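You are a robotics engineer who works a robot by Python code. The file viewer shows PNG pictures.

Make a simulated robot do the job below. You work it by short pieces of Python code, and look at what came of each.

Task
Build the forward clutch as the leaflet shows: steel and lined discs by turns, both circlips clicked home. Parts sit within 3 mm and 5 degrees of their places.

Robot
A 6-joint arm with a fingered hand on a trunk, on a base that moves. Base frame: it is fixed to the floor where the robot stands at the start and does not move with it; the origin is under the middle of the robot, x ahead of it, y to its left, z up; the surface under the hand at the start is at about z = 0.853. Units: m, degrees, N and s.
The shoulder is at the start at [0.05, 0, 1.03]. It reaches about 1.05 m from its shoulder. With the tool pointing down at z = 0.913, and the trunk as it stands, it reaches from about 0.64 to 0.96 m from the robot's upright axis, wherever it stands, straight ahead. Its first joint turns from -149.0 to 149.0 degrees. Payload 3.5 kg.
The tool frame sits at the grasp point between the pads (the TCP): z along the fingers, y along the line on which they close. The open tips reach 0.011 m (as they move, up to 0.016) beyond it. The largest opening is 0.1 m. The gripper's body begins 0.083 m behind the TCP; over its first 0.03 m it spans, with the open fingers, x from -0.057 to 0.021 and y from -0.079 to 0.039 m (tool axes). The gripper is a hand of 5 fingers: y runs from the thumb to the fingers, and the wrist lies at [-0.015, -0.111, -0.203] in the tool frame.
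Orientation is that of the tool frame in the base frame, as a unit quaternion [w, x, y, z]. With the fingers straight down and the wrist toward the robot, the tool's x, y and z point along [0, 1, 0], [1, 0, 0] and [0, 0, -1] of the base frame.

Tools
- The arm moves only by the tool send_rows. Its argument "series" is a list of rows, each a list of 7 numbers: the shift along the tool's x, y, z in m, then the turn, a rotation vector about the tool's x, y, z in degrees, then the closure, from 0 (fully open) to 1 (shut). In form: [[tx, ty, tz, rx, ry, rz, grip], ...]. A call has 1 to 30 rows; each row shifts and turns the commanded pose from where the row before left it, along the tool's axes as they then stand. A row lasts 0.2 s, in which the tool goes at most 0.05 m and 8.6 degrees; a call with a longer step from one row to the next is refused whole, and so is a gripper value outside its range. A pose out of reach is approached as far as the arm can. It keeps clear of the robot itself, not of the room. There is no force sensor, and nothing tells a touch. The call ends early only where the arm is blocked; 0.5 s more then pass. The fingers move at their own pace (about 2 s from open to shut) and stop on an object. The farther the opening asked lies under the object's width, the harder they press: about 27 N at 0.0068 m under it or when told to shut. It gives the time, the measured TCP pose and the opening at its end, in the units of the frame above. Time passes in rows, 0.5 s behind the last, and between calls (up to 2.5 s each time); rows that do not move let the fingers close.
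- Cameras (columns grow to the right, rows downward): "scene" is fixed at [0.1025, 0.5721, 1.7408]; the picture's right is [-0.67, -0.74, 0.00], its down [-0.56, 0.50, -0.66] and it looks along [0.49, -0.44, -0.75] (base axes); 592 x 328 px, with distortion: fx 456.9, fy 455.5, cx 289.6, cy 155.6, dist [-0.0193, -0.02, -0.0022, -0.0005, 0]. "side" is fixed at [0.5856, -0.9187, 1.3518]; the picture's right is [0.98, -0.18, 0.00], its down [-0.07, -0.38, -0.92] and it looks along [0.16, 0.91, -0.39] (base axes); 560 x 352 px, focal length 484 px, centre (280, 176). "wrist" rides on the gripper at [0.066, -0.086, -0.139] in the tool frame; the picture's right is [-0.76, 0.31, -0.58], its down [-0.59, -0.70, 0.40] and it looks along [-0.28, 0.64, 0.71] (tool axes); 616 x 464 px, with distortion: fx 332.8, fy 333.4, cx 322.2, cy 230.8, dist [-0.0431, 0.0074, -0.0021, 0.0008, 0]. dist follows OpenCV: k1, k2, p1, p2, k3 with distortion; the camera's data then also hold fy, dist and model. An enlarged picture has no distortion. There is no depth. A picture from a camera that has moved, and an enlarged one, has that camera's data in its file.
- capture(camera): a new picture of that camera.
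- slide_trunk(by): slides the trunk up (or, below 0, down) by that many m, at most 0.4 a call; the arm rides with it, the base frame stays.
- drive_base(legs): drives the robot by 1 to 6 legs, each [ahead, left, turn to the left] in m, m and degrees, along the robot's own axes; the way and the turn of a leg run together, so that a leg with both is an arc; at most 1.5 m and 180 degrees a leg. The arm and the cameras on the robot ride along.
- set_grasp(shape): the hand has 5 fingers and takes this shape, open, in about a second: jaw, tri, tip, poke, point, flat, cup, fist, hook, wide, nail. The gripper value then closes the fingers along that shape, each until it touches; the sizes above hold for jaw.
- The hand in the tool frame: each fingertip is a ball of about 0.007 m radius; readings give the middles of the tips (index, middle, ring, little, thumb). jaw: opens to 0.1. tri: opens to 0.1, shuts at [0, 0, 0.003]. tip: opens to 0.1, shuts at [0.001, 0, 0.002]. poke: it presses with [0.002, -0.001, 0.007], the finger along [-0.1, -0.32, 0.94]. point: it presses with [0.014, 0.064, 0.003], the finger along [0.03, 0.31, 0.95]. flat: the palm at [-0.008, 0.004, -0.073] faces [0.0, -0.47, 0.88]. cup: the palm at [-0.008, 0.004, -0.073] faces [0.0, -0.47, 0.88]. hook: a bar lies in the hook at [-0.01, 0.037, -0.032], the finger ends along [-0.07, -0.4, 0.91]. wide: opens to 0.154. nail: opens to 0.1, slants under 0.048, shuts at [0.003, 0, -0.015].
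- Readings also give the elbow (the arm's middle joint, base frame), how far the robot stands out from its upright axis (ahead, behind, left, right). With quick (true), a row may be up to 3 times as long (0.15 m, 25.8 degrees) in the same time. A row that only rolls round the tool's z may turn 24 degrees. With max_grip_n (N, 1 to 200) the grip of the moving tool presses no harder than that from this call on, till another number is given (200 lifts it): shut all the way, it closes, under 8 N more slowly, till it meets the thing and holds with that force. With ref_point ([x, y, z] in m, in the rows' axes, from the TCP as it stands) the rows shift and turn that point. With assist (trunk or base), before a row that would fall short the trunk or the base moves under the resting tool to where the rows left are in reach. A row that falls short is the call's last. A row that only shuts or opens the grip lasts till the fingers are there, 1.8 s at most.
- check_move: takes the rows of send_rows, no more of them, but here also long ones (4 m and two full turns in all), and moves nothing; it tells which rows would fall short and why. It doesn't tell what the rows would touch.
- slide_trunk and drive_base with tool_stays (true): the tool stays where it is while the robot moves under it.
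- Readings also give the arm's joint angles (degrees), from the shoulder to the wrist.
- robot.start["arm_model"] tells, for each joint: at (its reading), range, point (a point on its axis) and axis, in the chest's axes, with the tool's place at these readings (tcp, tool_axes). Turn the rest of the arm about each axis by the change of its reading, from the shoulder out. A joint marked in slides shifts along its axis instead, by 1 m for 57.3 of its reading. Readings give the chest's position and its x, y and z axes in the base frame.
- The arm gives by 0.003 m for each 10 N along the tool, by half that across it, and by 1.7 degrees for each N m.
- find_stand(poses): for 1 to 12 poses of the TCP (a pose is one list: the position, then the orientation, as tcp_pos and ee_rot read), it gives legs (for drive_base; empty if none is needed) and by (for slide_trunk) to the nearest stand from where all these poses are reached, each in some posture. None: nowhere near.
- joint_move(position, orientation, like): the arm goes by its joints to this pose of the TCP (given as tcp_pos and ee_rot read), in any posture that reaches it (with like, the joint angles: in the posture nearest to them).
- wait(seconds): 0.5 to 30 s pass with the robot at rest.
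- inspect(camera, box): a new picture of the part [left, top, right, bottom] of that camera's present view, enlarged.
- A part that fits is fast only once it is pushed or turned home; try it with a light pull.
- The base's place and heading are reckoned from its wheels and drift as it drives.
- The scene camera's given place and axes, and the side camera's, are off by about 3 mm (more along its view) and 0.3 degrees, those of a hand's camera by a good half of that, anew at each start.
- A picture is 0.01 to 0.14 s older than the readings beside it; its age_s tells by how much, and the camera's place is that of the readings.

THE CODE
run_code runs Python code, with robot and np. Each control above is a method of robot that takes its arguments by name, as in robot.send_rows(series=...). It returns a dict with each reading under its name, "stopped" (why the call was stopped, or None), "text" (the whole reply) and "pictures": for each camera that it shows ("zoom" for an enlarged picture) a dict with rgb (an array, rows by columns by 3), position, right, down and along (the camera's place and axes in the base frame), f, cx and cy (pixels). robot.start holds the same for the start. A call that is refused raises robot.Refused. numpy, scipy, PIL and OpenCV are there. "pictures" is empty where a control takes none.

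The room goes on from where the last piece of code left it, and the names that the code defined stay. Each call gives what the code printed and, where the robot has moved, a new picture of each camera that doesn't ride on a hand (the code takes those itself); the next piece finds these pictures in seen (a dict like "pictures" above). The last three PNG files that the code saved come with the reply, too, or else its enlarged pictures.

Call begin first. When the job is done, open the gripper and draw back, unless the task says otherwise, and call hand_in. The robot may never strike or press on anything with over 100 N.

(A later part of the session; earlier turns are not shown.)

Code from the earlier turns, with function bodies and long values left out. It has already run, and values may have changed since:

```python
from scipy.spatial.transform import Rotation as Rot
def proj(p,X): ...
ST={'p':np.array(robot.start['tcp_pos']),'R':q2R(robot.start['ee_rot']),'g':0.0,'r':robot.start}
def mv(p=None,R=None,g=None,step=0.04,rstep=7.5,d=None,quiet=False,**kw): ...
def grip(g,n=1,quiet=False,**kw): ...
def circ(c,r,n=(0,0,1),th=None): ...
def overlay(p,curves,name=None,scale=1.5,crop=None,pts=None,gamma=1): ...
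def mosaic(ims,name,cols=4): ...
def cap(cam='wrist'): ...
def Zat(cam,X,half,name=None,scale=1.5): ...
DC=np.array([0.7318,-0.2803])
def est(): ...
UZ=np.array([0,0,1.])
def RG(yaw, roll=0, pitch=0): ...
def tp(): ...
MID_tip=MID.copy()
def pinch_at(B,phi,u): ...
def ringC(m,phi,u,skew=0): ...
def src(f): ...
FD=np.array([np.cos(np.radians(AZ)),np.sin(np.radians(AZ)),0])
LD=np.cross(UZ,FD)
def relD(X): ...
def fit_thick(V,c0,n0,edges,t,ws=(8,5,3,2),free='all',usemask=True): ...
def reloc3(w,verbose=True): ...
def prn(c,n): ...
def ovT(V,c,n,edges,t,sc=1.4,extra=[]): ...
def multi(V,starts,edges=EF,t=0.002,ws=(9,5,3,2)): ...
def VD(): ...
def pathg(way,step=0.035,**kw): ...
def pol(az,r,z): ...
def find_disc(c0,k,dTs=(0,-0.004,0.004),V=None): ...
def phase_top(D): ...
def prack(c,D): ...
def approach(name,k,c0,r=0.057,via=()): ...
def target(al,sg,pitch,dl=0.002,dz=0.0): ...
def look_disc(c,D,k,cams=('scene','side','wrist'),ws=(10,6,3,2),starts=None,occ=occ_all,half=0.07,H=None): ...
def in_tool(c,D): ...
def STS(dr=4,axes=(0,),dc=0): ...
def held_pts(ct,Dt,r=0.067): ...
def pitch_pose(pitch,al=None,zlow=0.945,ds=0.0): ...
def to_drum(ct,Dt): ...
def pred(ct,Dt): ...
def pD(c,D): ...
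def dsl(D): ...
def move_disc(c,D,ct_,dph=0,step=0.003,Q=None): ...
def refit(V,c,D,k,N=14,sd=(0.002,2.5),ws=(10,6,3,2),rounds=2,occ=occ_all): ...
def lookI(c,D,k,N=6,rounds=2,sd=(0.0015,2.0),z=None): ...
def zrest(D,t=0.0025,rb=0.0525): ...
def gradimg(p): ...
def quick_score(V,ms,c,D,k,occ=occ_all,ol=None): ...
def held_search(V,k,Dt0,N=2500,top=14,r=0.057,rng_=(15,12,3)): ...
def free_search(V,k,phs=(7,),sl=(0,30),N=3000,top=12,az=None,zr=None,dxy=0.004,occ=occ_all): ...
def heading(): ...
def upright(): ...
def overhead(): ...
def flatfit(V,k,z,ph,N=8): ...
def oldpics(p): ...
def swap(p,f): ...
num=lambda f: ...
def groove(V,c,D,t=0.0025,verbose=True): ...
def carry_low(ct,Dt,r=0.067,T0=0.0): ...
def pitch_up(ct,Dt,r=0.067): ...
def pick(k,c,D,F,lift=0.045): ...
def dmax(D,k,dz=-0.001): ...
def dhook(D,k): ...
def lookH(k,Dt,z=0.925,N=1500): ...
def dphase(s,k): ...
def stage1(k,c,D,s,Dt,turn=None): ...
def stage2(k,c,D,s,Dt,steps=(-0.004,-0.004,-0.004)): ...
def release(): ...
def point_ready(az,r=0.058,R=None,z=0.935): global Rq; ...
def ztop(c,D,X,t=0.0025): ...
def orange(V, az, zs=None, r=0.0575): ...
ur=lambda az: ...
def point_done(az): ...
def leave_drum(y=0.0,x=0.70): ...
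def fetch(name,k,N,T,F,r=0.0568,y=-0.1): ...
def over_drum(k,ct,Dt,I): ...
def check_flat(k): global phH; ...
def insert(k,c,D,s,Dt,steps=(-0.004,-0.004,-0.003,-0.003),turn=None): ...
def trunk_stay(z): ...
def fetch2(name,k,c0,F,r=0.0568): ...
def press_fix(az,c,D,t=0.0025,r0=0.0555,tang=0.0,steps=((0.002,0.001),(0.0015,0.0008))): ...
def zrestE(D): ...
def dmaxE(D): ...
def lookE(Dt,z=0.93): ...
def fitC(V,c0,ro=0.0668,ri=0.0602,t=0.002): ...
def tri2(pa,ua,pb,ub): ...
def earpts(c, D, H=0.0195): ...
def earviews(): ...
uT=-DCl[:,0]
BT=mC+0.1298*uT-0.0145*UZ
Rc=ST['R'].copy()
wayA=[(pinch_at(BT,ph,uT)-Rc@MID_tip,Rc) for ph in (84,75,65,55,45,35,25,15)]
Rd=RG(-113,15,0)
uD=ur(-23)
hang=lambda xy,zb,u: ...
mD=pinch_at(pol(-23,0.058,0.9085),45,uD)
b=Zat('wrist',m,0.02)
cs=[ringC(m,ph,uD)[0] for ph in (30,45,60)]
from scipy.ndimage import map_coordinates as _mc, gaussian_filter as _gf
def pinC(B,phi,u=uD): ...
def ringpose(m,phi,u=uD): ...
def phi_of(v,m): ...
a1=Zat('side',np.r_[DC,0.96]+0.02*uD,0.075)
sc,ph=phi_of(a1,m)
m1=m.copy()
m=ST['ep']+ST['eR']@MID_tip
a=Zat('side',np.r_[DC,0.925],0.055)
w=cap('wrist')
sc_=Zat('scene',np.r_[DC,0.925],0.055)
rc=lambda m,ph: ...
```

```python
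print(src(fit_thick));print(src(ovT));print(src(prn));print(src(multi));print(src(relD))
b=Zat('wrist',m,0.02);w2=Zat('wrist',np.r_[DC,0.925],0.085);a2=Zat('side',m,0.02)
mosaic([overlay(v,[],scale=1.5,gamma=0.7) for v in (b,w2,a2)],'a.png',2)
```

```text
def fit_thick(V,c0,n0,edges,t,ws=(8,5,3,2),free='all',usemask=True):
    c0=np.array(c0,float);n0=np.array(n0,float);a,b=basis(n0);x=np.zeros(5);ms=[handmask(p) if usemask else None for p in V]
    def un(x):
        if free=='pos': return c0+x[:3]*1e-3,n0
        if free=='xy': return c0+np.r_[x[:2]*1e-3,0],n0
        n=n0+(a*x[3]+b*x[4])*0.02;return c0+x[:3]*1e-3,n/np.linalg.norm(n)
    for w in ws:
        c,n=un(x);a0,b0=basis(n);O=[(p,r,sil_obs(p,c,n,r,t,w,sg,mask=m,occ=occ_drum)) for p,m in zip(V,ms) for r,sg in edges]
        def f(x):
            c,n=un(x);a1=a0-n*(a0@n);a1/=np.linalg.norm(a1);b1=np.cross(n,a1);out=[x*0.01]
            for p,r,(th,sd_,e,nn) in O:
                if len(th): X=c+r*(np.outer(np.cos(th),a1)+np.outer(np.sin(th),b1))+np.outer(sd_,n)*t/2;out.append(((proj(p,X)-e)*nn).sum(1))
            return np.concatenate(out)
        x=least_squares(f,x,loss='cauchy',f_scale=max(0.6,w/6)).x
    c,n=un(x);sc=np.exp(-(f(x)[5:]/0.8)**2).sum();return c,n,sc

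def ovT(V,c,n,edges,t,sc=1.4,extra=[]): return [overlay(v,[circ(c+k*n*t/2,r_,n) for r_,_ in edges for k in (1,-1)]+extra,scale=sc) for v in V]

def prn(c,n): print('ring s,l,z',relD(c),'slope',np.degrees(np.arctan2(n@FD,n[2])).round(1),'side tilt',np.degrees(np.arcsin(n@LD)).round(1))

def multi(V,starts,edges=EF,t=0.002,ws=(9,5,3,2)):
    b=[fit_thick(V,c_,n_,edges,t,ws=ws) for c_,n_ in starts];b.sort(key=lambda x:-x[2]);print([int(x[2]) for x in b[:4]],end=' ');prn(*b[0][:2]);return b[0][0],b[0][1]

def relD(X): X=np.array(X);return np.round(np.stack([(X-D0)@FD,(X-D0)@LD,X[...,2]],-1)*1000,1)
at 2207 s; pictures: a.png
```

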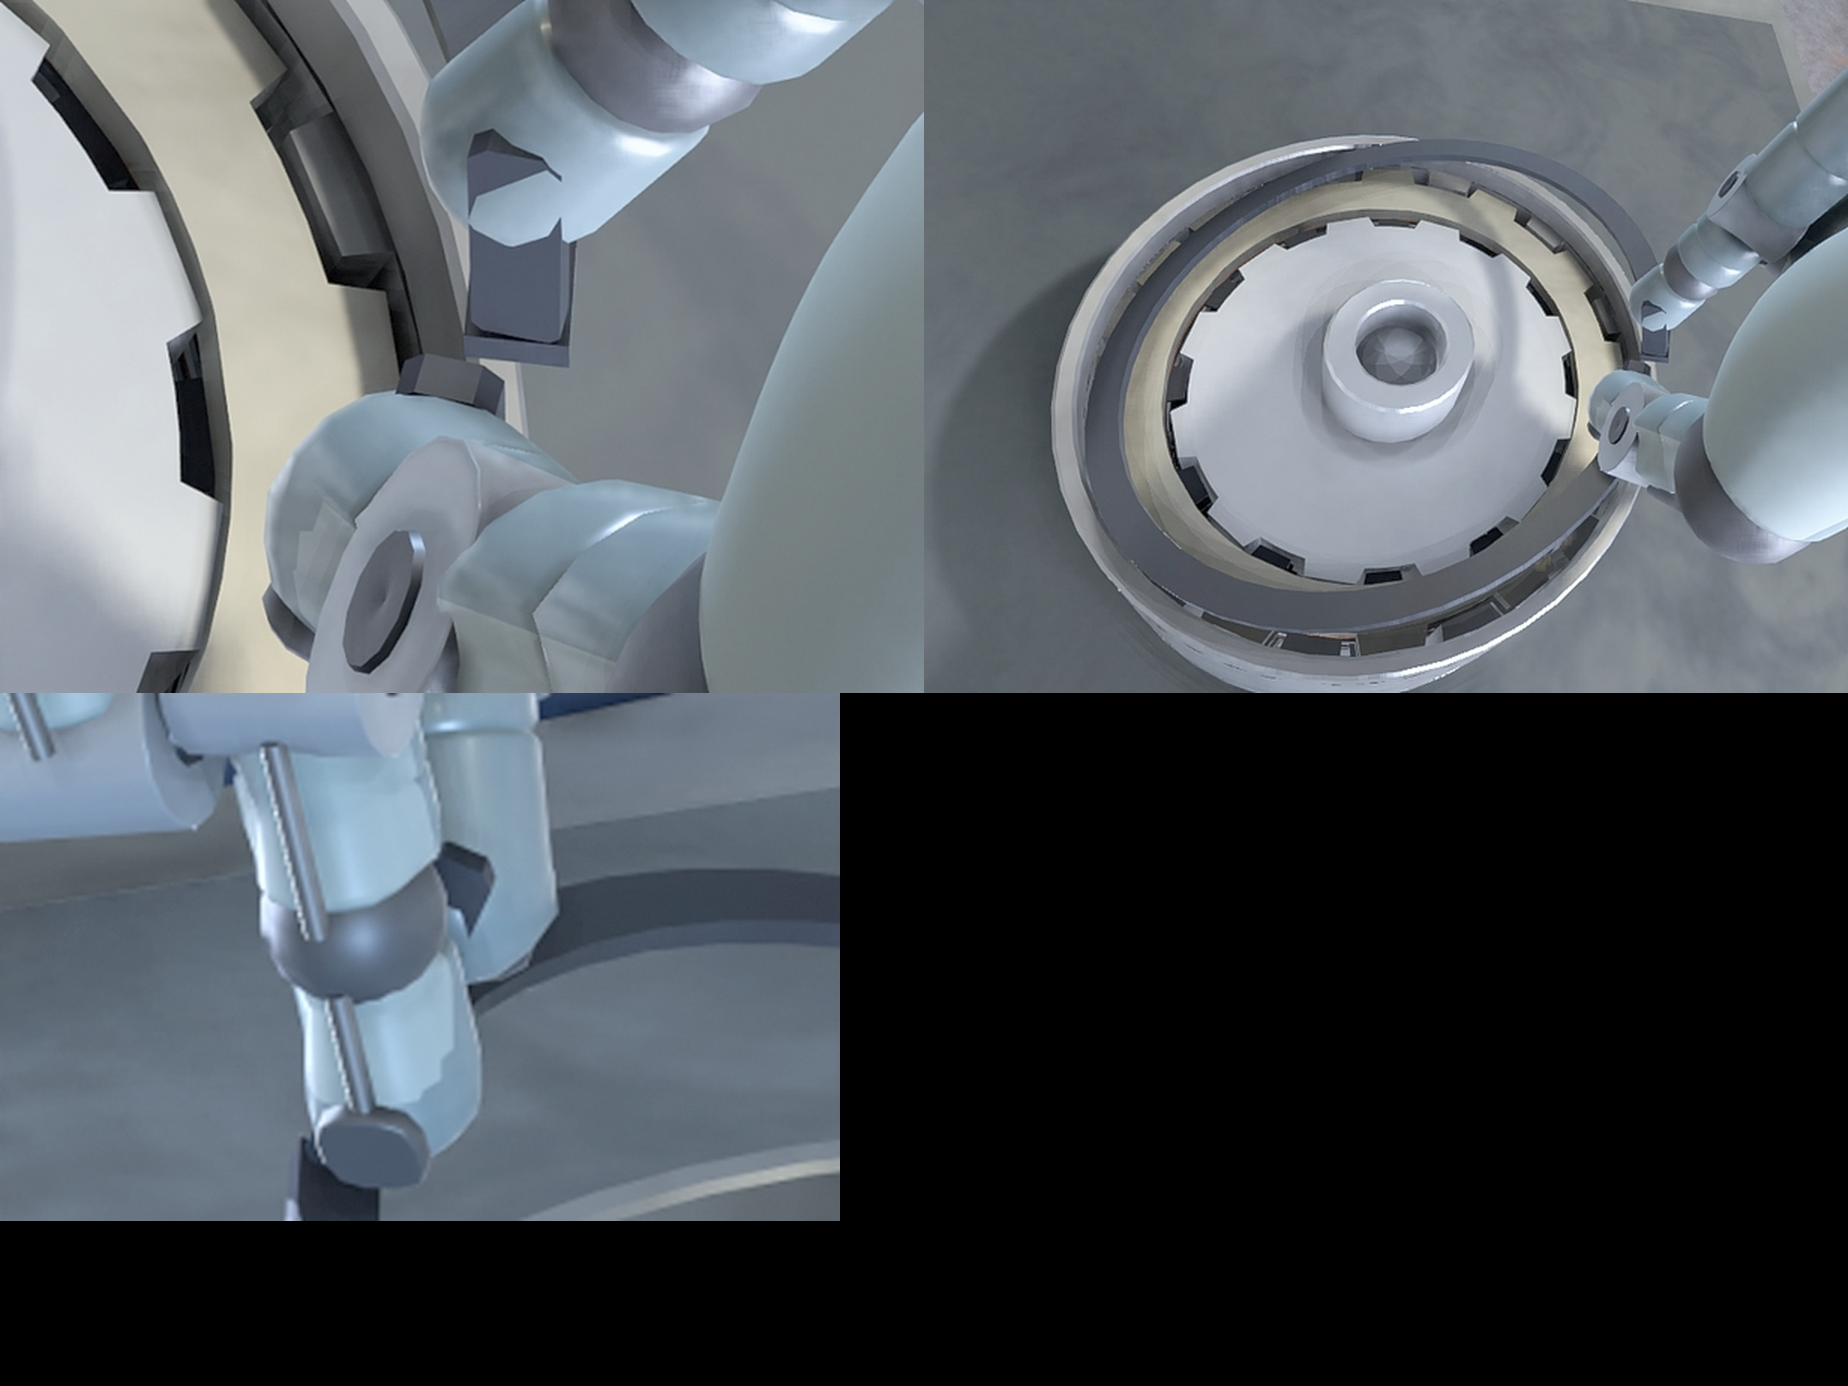

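```python
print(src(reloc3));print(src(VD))
EC=[(0.067,-1),(0.0603,1)]
c0,n0,_=ringpose(m,68)
V=[a,sc_]
c,n=multi(V,[(c0+dd,n0) for dd in (0*UZ,0.002*uD,0.002*uD+0.001*UZ)],edges=EC,t=0.0024,ws=(8,5,3,2))
print('model',relD(c0),'m',relD(m),relD(np.r_[DC,0.9]))
mosaic(ovT(V+[w2],c,n,EC,0.0024,1.4),'a.png',2)
```

```text
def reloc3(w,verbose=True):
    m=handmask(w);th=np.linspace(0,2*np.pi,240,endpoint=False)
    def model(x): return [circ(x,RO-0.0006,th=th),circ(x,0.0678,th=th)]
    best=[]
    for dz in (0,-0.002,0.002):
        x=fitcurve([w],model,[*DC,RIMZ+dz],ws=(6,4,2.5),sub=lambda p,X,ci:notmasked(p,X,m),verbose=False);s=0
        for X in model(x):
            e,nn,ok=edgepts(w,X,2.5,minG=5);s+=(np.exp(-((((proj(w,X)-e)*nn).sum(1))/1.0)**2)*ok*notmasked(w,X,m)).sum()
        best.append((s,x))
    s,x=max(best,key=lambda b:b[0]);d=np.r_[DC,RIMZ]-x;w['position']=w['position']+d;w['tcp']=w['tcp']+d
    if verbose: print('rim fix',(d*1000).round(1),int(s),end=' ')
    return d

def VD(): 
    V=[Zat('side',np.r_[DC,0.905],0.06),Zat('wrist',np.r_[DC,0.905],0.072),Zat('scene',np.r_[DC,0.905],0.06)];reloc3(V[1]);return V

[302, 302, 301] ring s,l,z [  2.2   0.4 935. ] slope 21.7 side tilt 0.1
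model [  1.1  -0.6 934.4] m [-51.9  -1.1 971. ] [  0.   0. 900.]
at 2207 s; pictures: a.png
```

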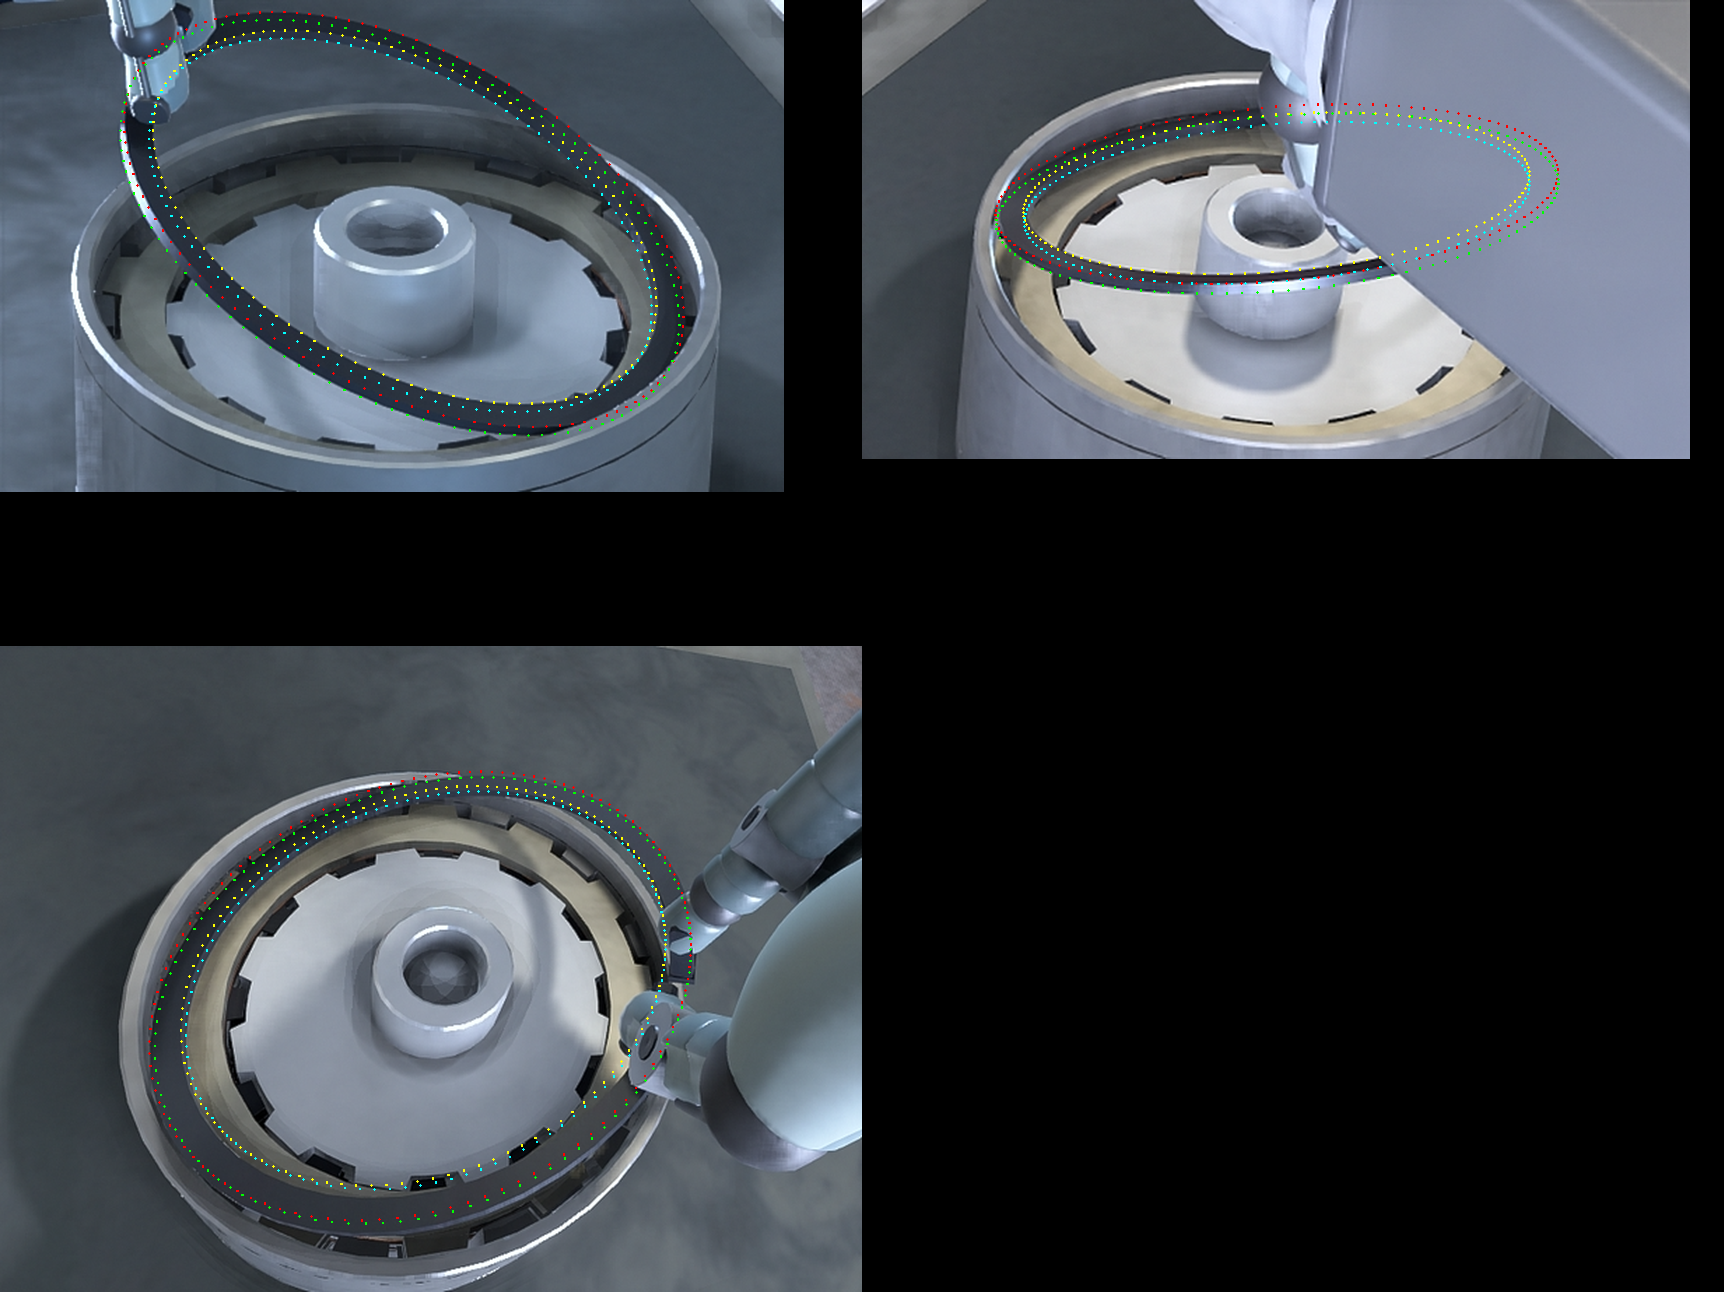

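```python
def farend(c,n):
    d=FD-n*(FD@n);d/=np.linalg.norm(d);return c+0.067*d-0.0012*n, c-0.067*d-0.0012*n
def cmeas(c,n,save=True):
    V=[Zat('side',np.r_[DC,0.918],0.05),Zat('scene',np.r_[DC,0.918],0.055)];w=Zat('wrist',np.r_[DC,0.915],0.08);reloc3(w)
    c,n=multi(V,[(c+dd,n) for dd in (0*UZ,0.001*uD,-0.001*uD,0.001*UZ)],edges=EC,t=0.0024,ws=(6,4,3,2))
    f_,n_=farend(c,n);print('far',relD(f_),'near',relD(n_))
    c2,n2,s2=fit_thick(V+[w],c,n,EC,0.0024,ws=(4,3,2));print('with wrist',end=' ');prn(c2,n2)
    if save: mosaic(ovT(V+[w],c,n,EC,0.0024,1.45)+[overlay(Zat('wrist',ST['ep']+ST['eR']@MID_tip,0.025),[],scale=1.4,gamma=0.7)],'a.png',2)
    return c,n
pz=lambda d,th: pinC(pol(-23,d,0.909),90-th)
p0=ST['p'].copy();q0=pz(0.0638,21.7)
pathg([(p0+pz(0.0655,20)-q0,Rd,0.002),(p0+pz(0.0663,12)-q0,Rd,0.004)]);tp();est();print(relD(ST['ep']+ST['eR']@MID_tip))
c,n=cmeas(*ringpose(pz(0.0665,12),78)[:2])
```

```text
2208.6 gap 0.0138 idx [-0.3 16.7  3.6] thumb [ -0.7 -12.1   1.9] mid [ -8.6 -16.3 -49.4]
[-59.3  -2.  950.5]
rim fix [ 1.  -0.6 -0. ] 222 [294, 294, 294, 292] ring s,l,z [ -1.7   0.9 924. ] slope 12.3 side tilt -1.0
far [ 63.6   1.1 908.6] near [-67.4   0.6 937.1]
with wrist ring s,l,z [ -1.8   0.7 924.2] slope 12.3 side tilt -0.9
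at 2209 s; pictures: scene, side, a.png
```

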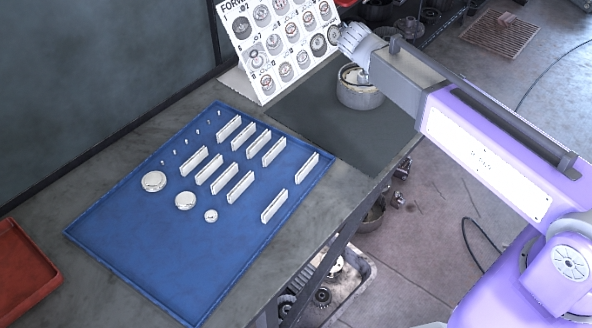

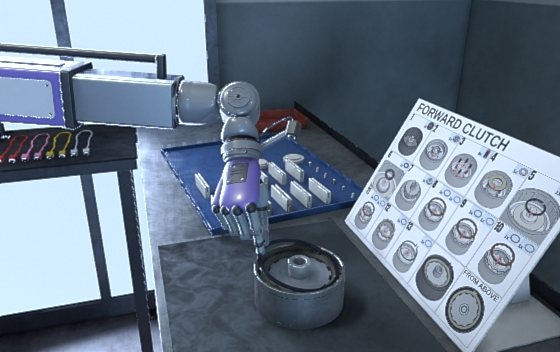

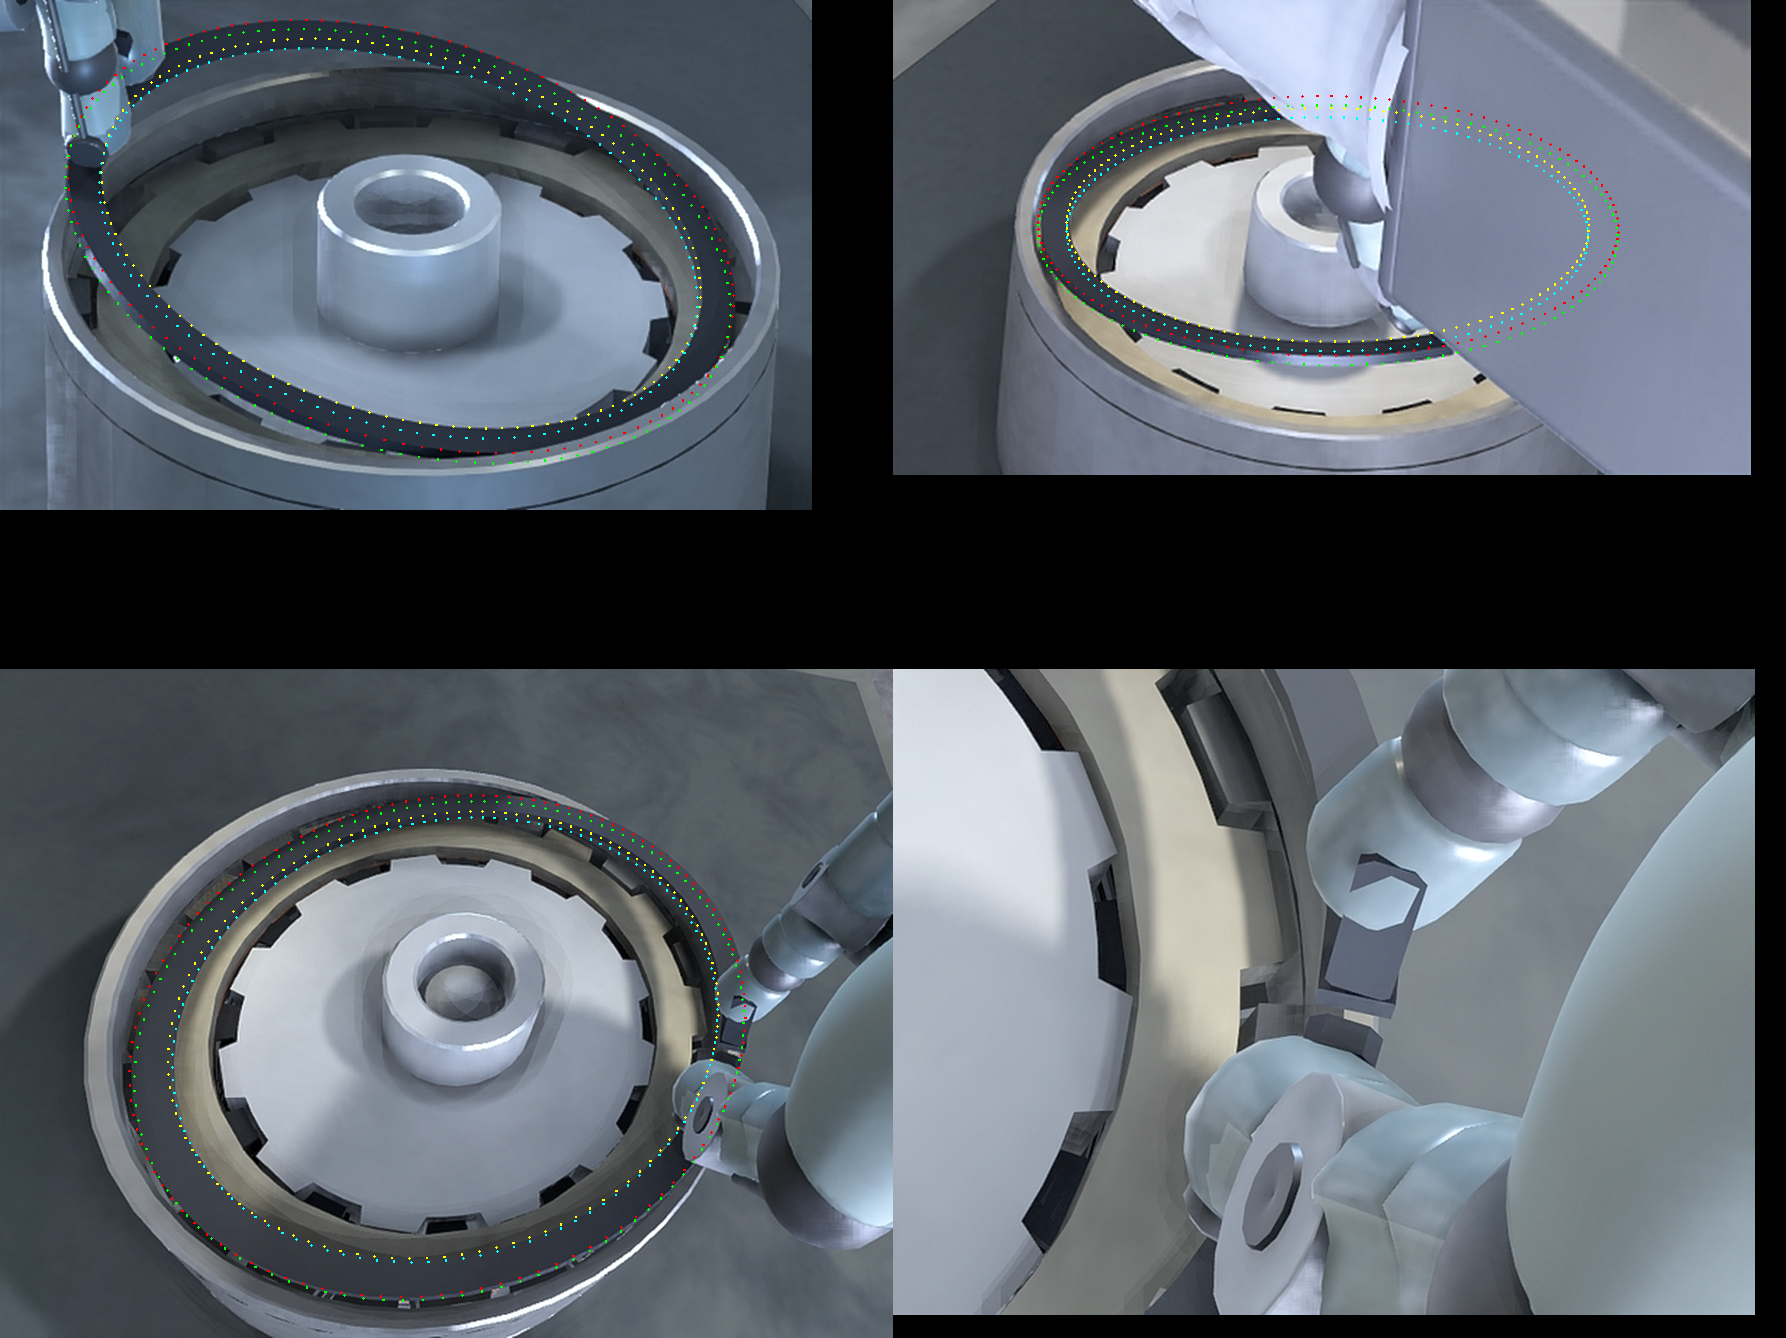

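```python
mv(d=-0.0028*FD,step=0.0015,quiet=True);tp();est();print(relD(ST['ep']+ST['eR']@MID_tip),relD(ST['p']+ST['R']@MID_tip))
c,n=cmeas(c,n)
```

```text
2209.4 gap 0.0143 idx [-0.3 16.7  3.6] thumb [ -0.2 -12.4   1.6] mid [ -8.6 -16.3 -49.4]
[-60.5  -1.4 951.6] [-60.9  -0.5 951.1]
rim fix [-1.   1.   2.9] 177 [312, 312, 311, 310] ring s,l,z [ -2.1  -0.1 924.2] slope 12.4 side tilt -1.9
far [ 63.1   0.4 908.7] near [-67.8  -0.6 937.4]
with wrist ring s,l,z [ -2.1  -0.1 924.2] slope 12.4 side tilt -1.9
at 2209 s; pictures: scene, side, a.png
```

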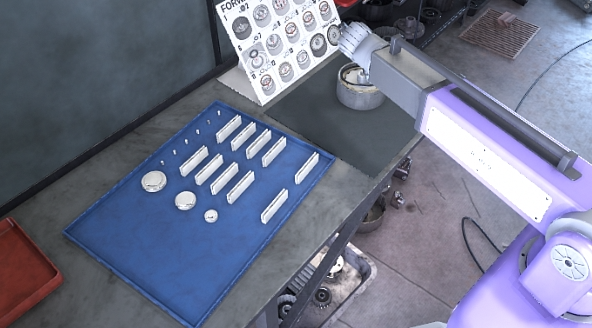

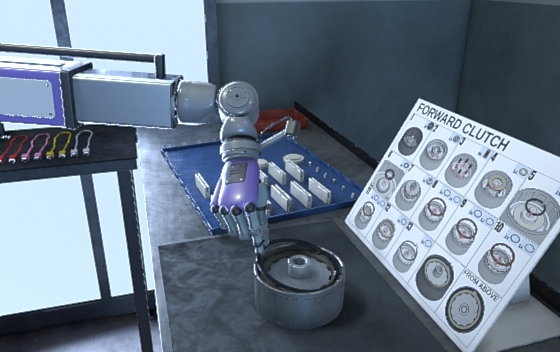

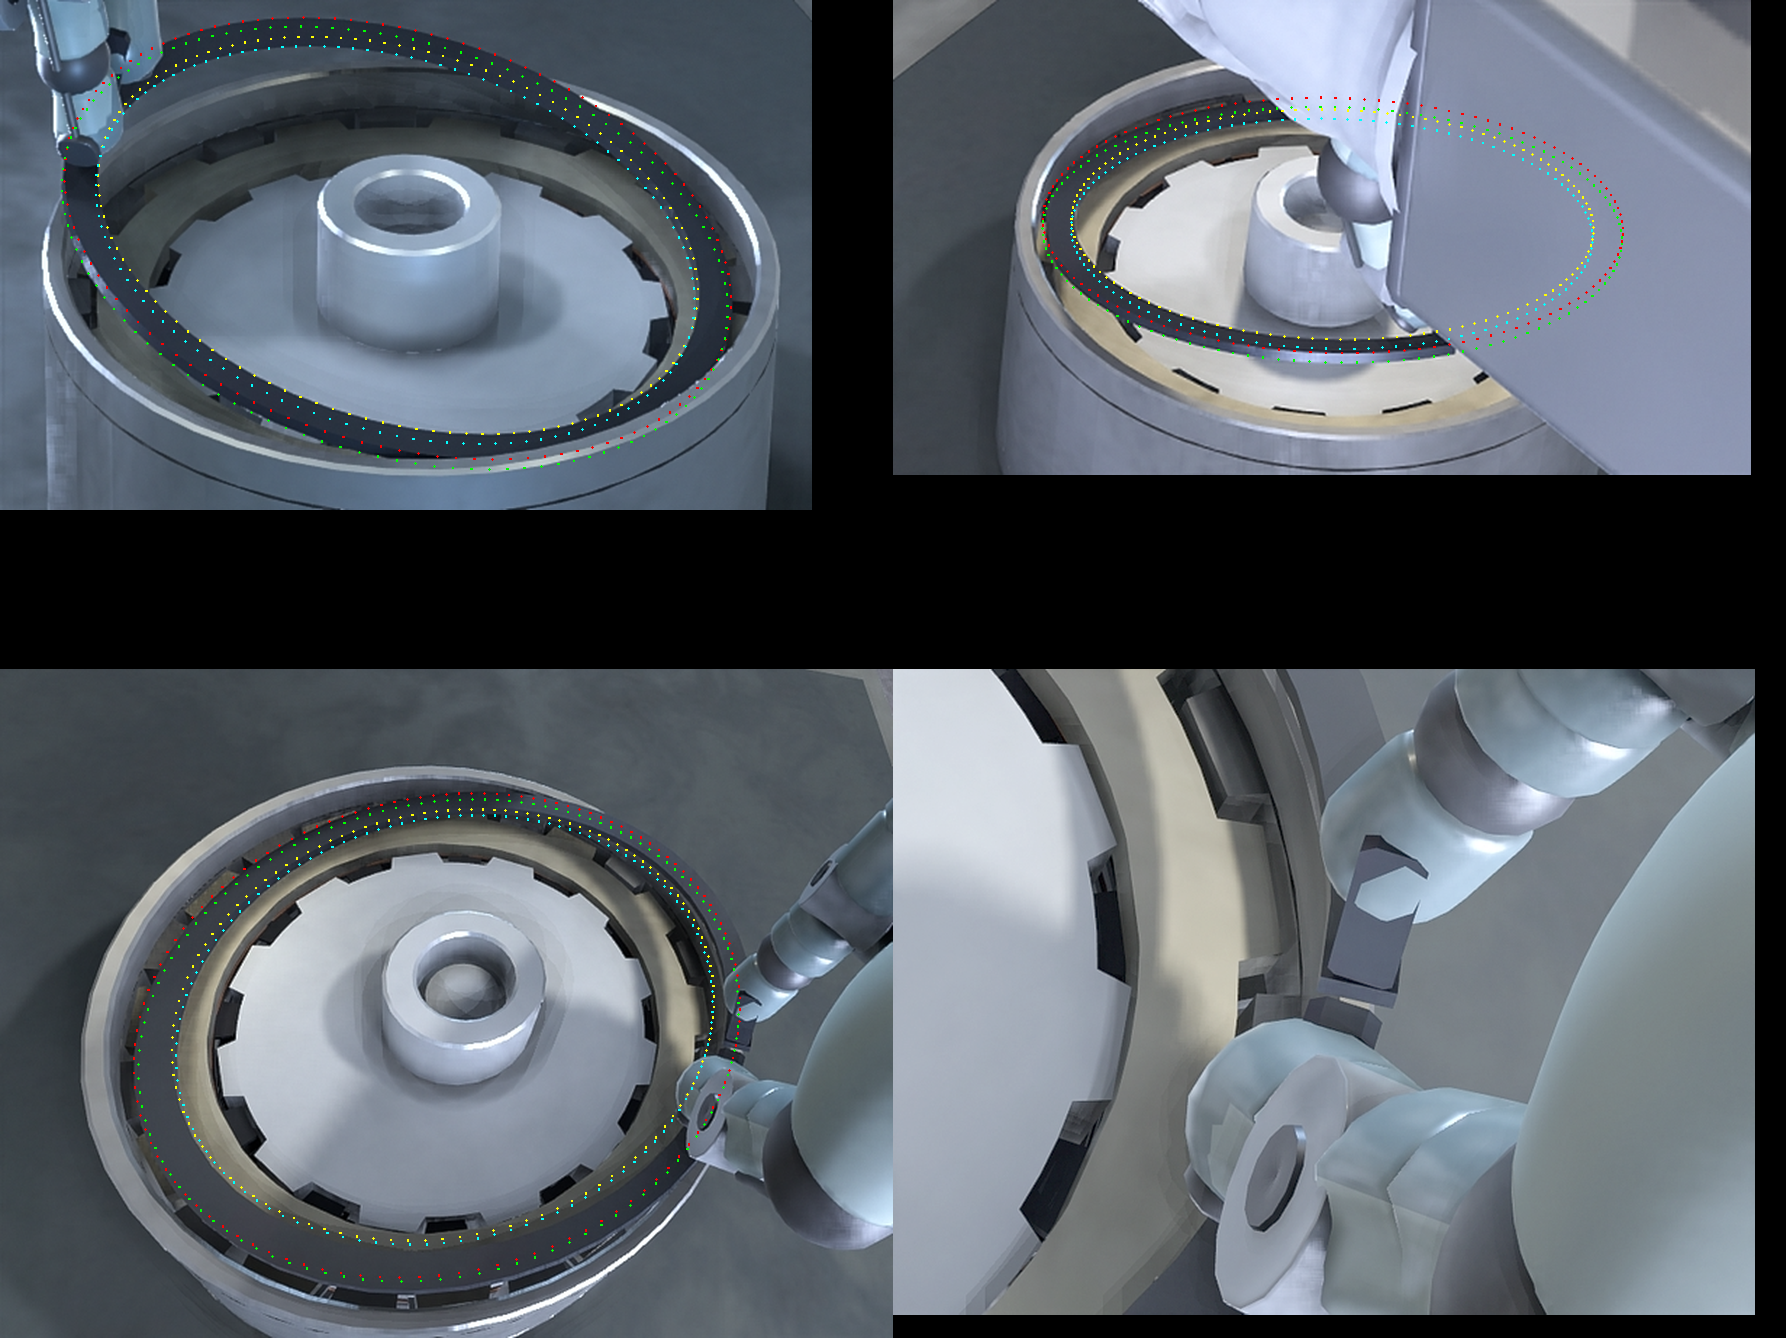

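```python
p0=ST['p'].copy()
pathg([(p0+0.008*UZ+0.001*FD,Rd,0.02),(p0+0.008*UZ+0.0045*FD,Rd,0.02),(p0+0.0042*FD,Rd,0.02)]);tp();est();print(relD(ST['ep']+ST['eR']@MID_tip),relD(ST['p']+ST['R']@MID_tip))
c,n=cmeas(c+0.002*FD,n)
```

```text
2210.4 gap 0.0143 idx [-0.3 16.7  3.6] thumb [ -0.2 -12.4   1.6] mid [ -8.6 -16.3 -49.4]
[-59.3  -1.4 952.4] [-56.7  -0.5 951.1]
rim fix [ 0.7 -1.5 -0.2] 216 [284, 284, 282, 279] ring s,l,z [ -2.2  -2.1 925.4] slope 13.4 side tilt -1.5
far [ 62.7  -1.7 908.7] near [-67.7  -2.5 939.7]
with wrist ring s,l,z [ -2.4  -2.4 925.5] slope 13.4 side tilt -1.3
at 2210 s; pictures: scene, side, a.png
```

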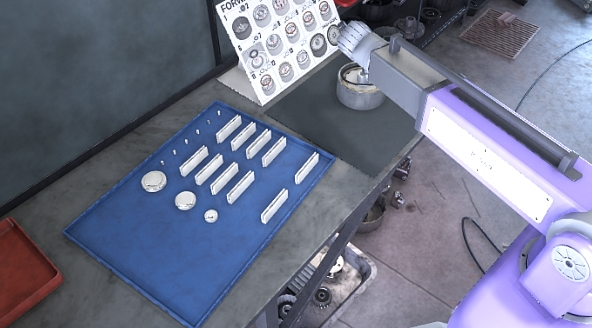

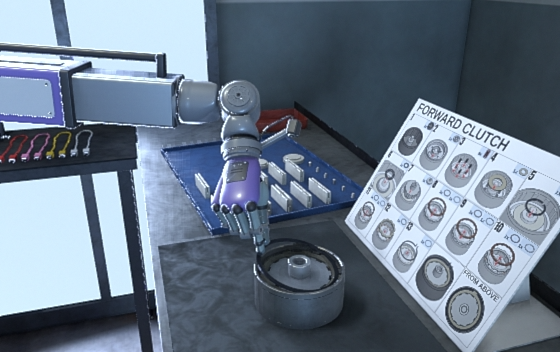

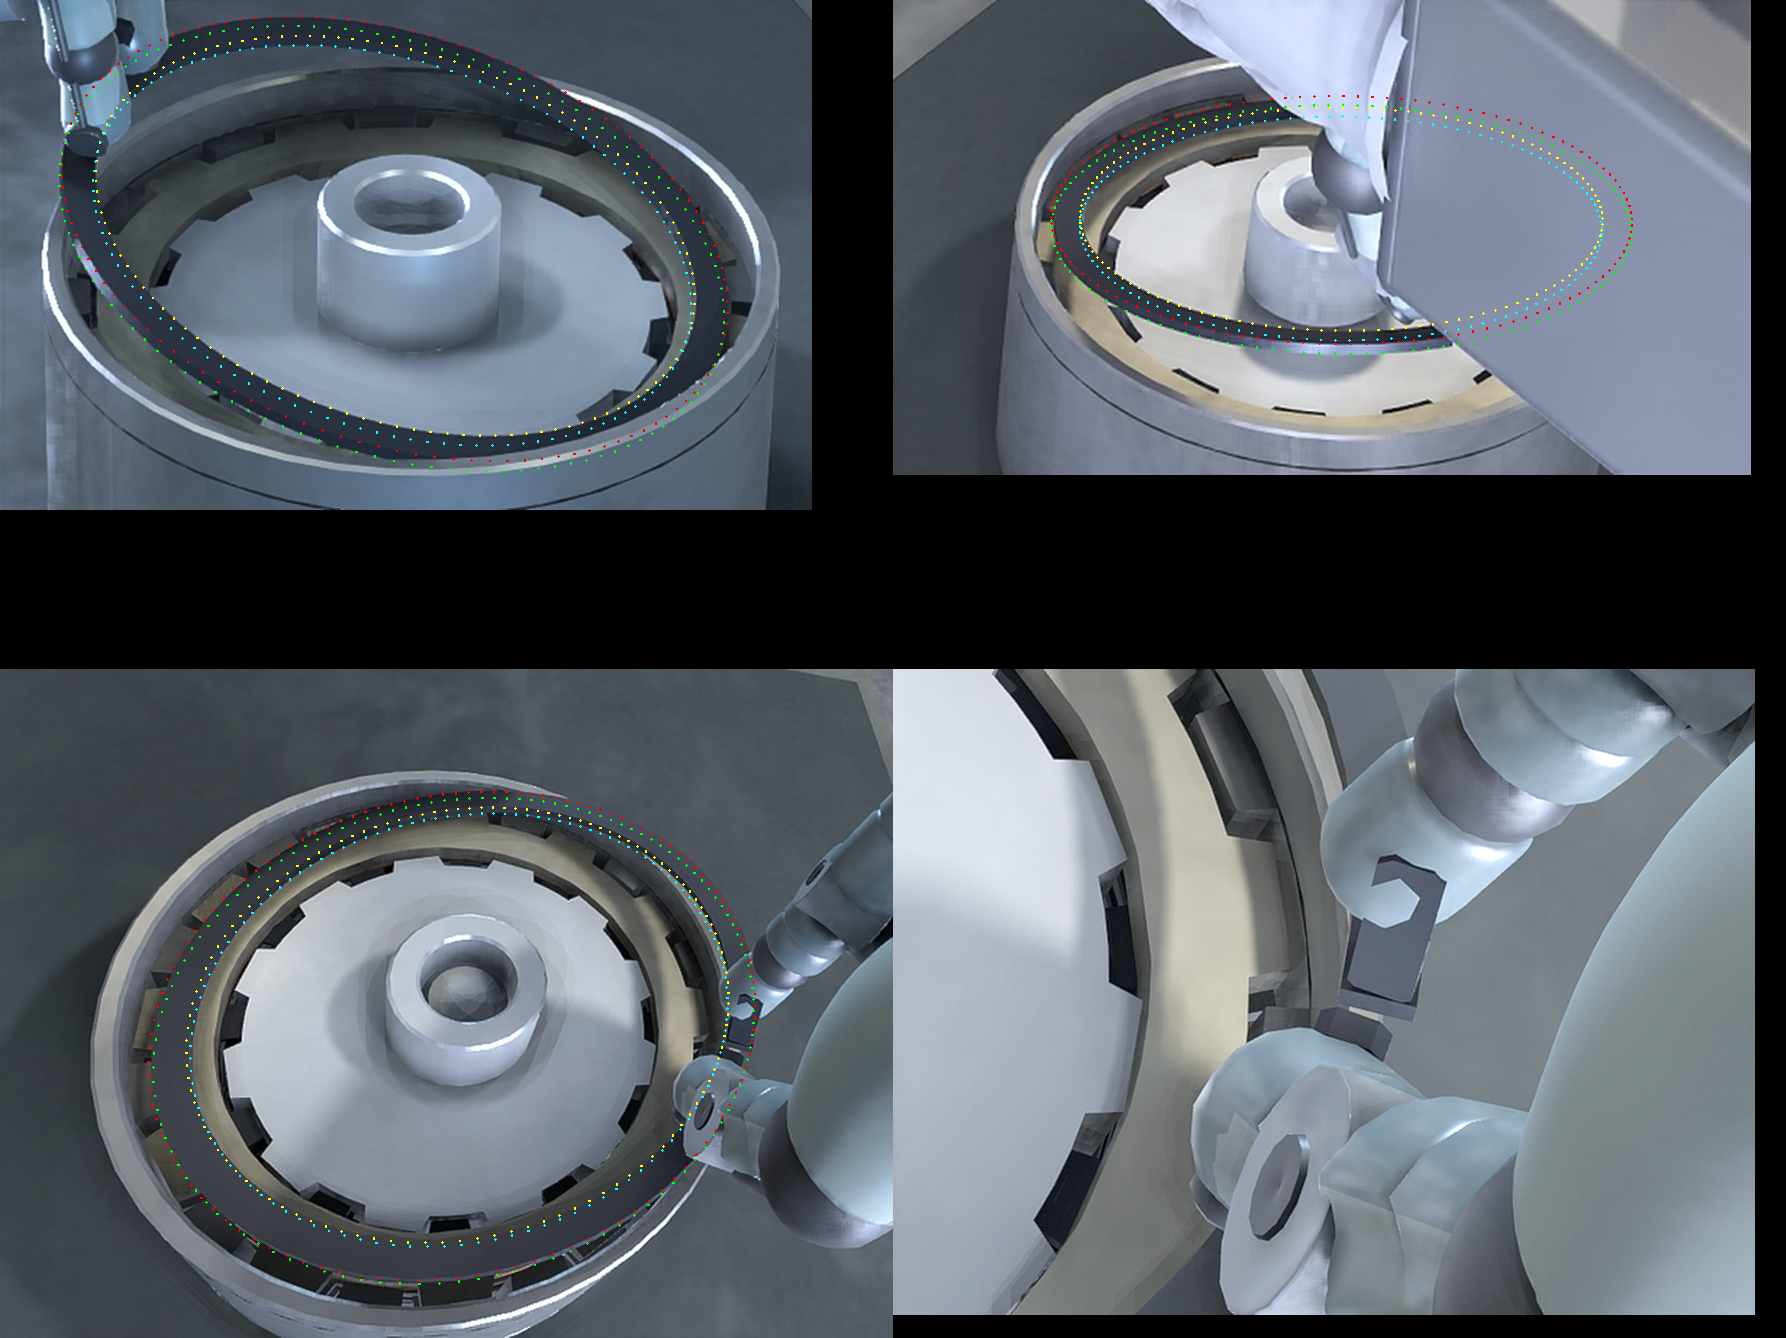

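```python
mv(d=-0.0035*FD+0.002*LD,step=0.002,quiet=True);grip(1,2,quiet=True,max_grip_n=16);tp()
c,n=cmeas(c,n,False)
for i in range(3):
    f_,_=farend(c,n);sl=np.degrees(np.arctan2(n@FD,n[2]))
    if f_[2]>0.9105: break
    mv(d=[0,0,0.009]+0.0015*FD,step=0.005,quiet=True);print(ST['r']['t'],relD(ST['p']+ST['R']@MID_tip))
    c,n=cmeas(c+0.0045*UZ,Rot.from_rotvec(np.radians(2.0)*LD).apply(n))
tp()
```

```text
2212.3 gap 0.0151 idx [ 0.2 16.6  2.6] thumb [  0.9 -11.1   2. ] mid [ -8.6 -16.3 -49.4]
rim fix [ 0.8 -2.2  0. ] 215 [285, 285, 284, 284] ring s,l,z [ -2.1  -0.9 924.9] slope 12.6 side tilt -3.1
far [ 63.    0.  909.2] near [-67.8  -1.6 938.3]
with wrist ring s,l,z [ -2.3  -1.1 925.2] slope 12.5 side tilt -2.9
2213.0 [-58.7   1.5 960.1]
rim fix [ 0.6 -1.4  0.2] 227 [287, 285, 285, 284] ring s,l,z [ -3.3  -0.5 928.5] slope 16.0 side tilt -2.6
far [ 60.8   0.4 908.9] near [-68.1  -1.3 945.8]
with wrist ring s,l,z [ -3.5  -0.7 928.7] slope 16.0 side tilt -2.4
2213.8 [-57.2   1.5 969.1]
rim fix [ 0.7 -1.4 -0.4] 227 [277, 276, 275, 262] ring s,l,z [ -4.8   0.3 933.5] slope 20.7 side tilt -2.2
far [ 57.5   1.3 908.7] near [-67.9  -0.6 956. ]
with wrist ring s,l,z [ -4.8  -0.2 933.6] slope 20.7 side tilt -2.0
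2214.5 [-55.7   1.5 978.1]
rim fix [ 0.5 -0.8  0.1] 249 [286, 280, 280, 269] ring s,l,z [ -5.1   1.  937.3] slope 24.4 side tilt -1.3
far [ 55.4   1.7 908.6] near [-66.7   0.4 963.9]
with wrist ring s,l,z [ -5.3   1.1 937.4] slope 24.4 side tilt -1.3
2214.5 gap 0.0143 idx [ 0.2 16.6  2.6] thumb [  0.2 -10.3   2. ] mid [ -8.6 -16.3 -49.4]
at 2215 s; pictures: scene, side, a.png
```

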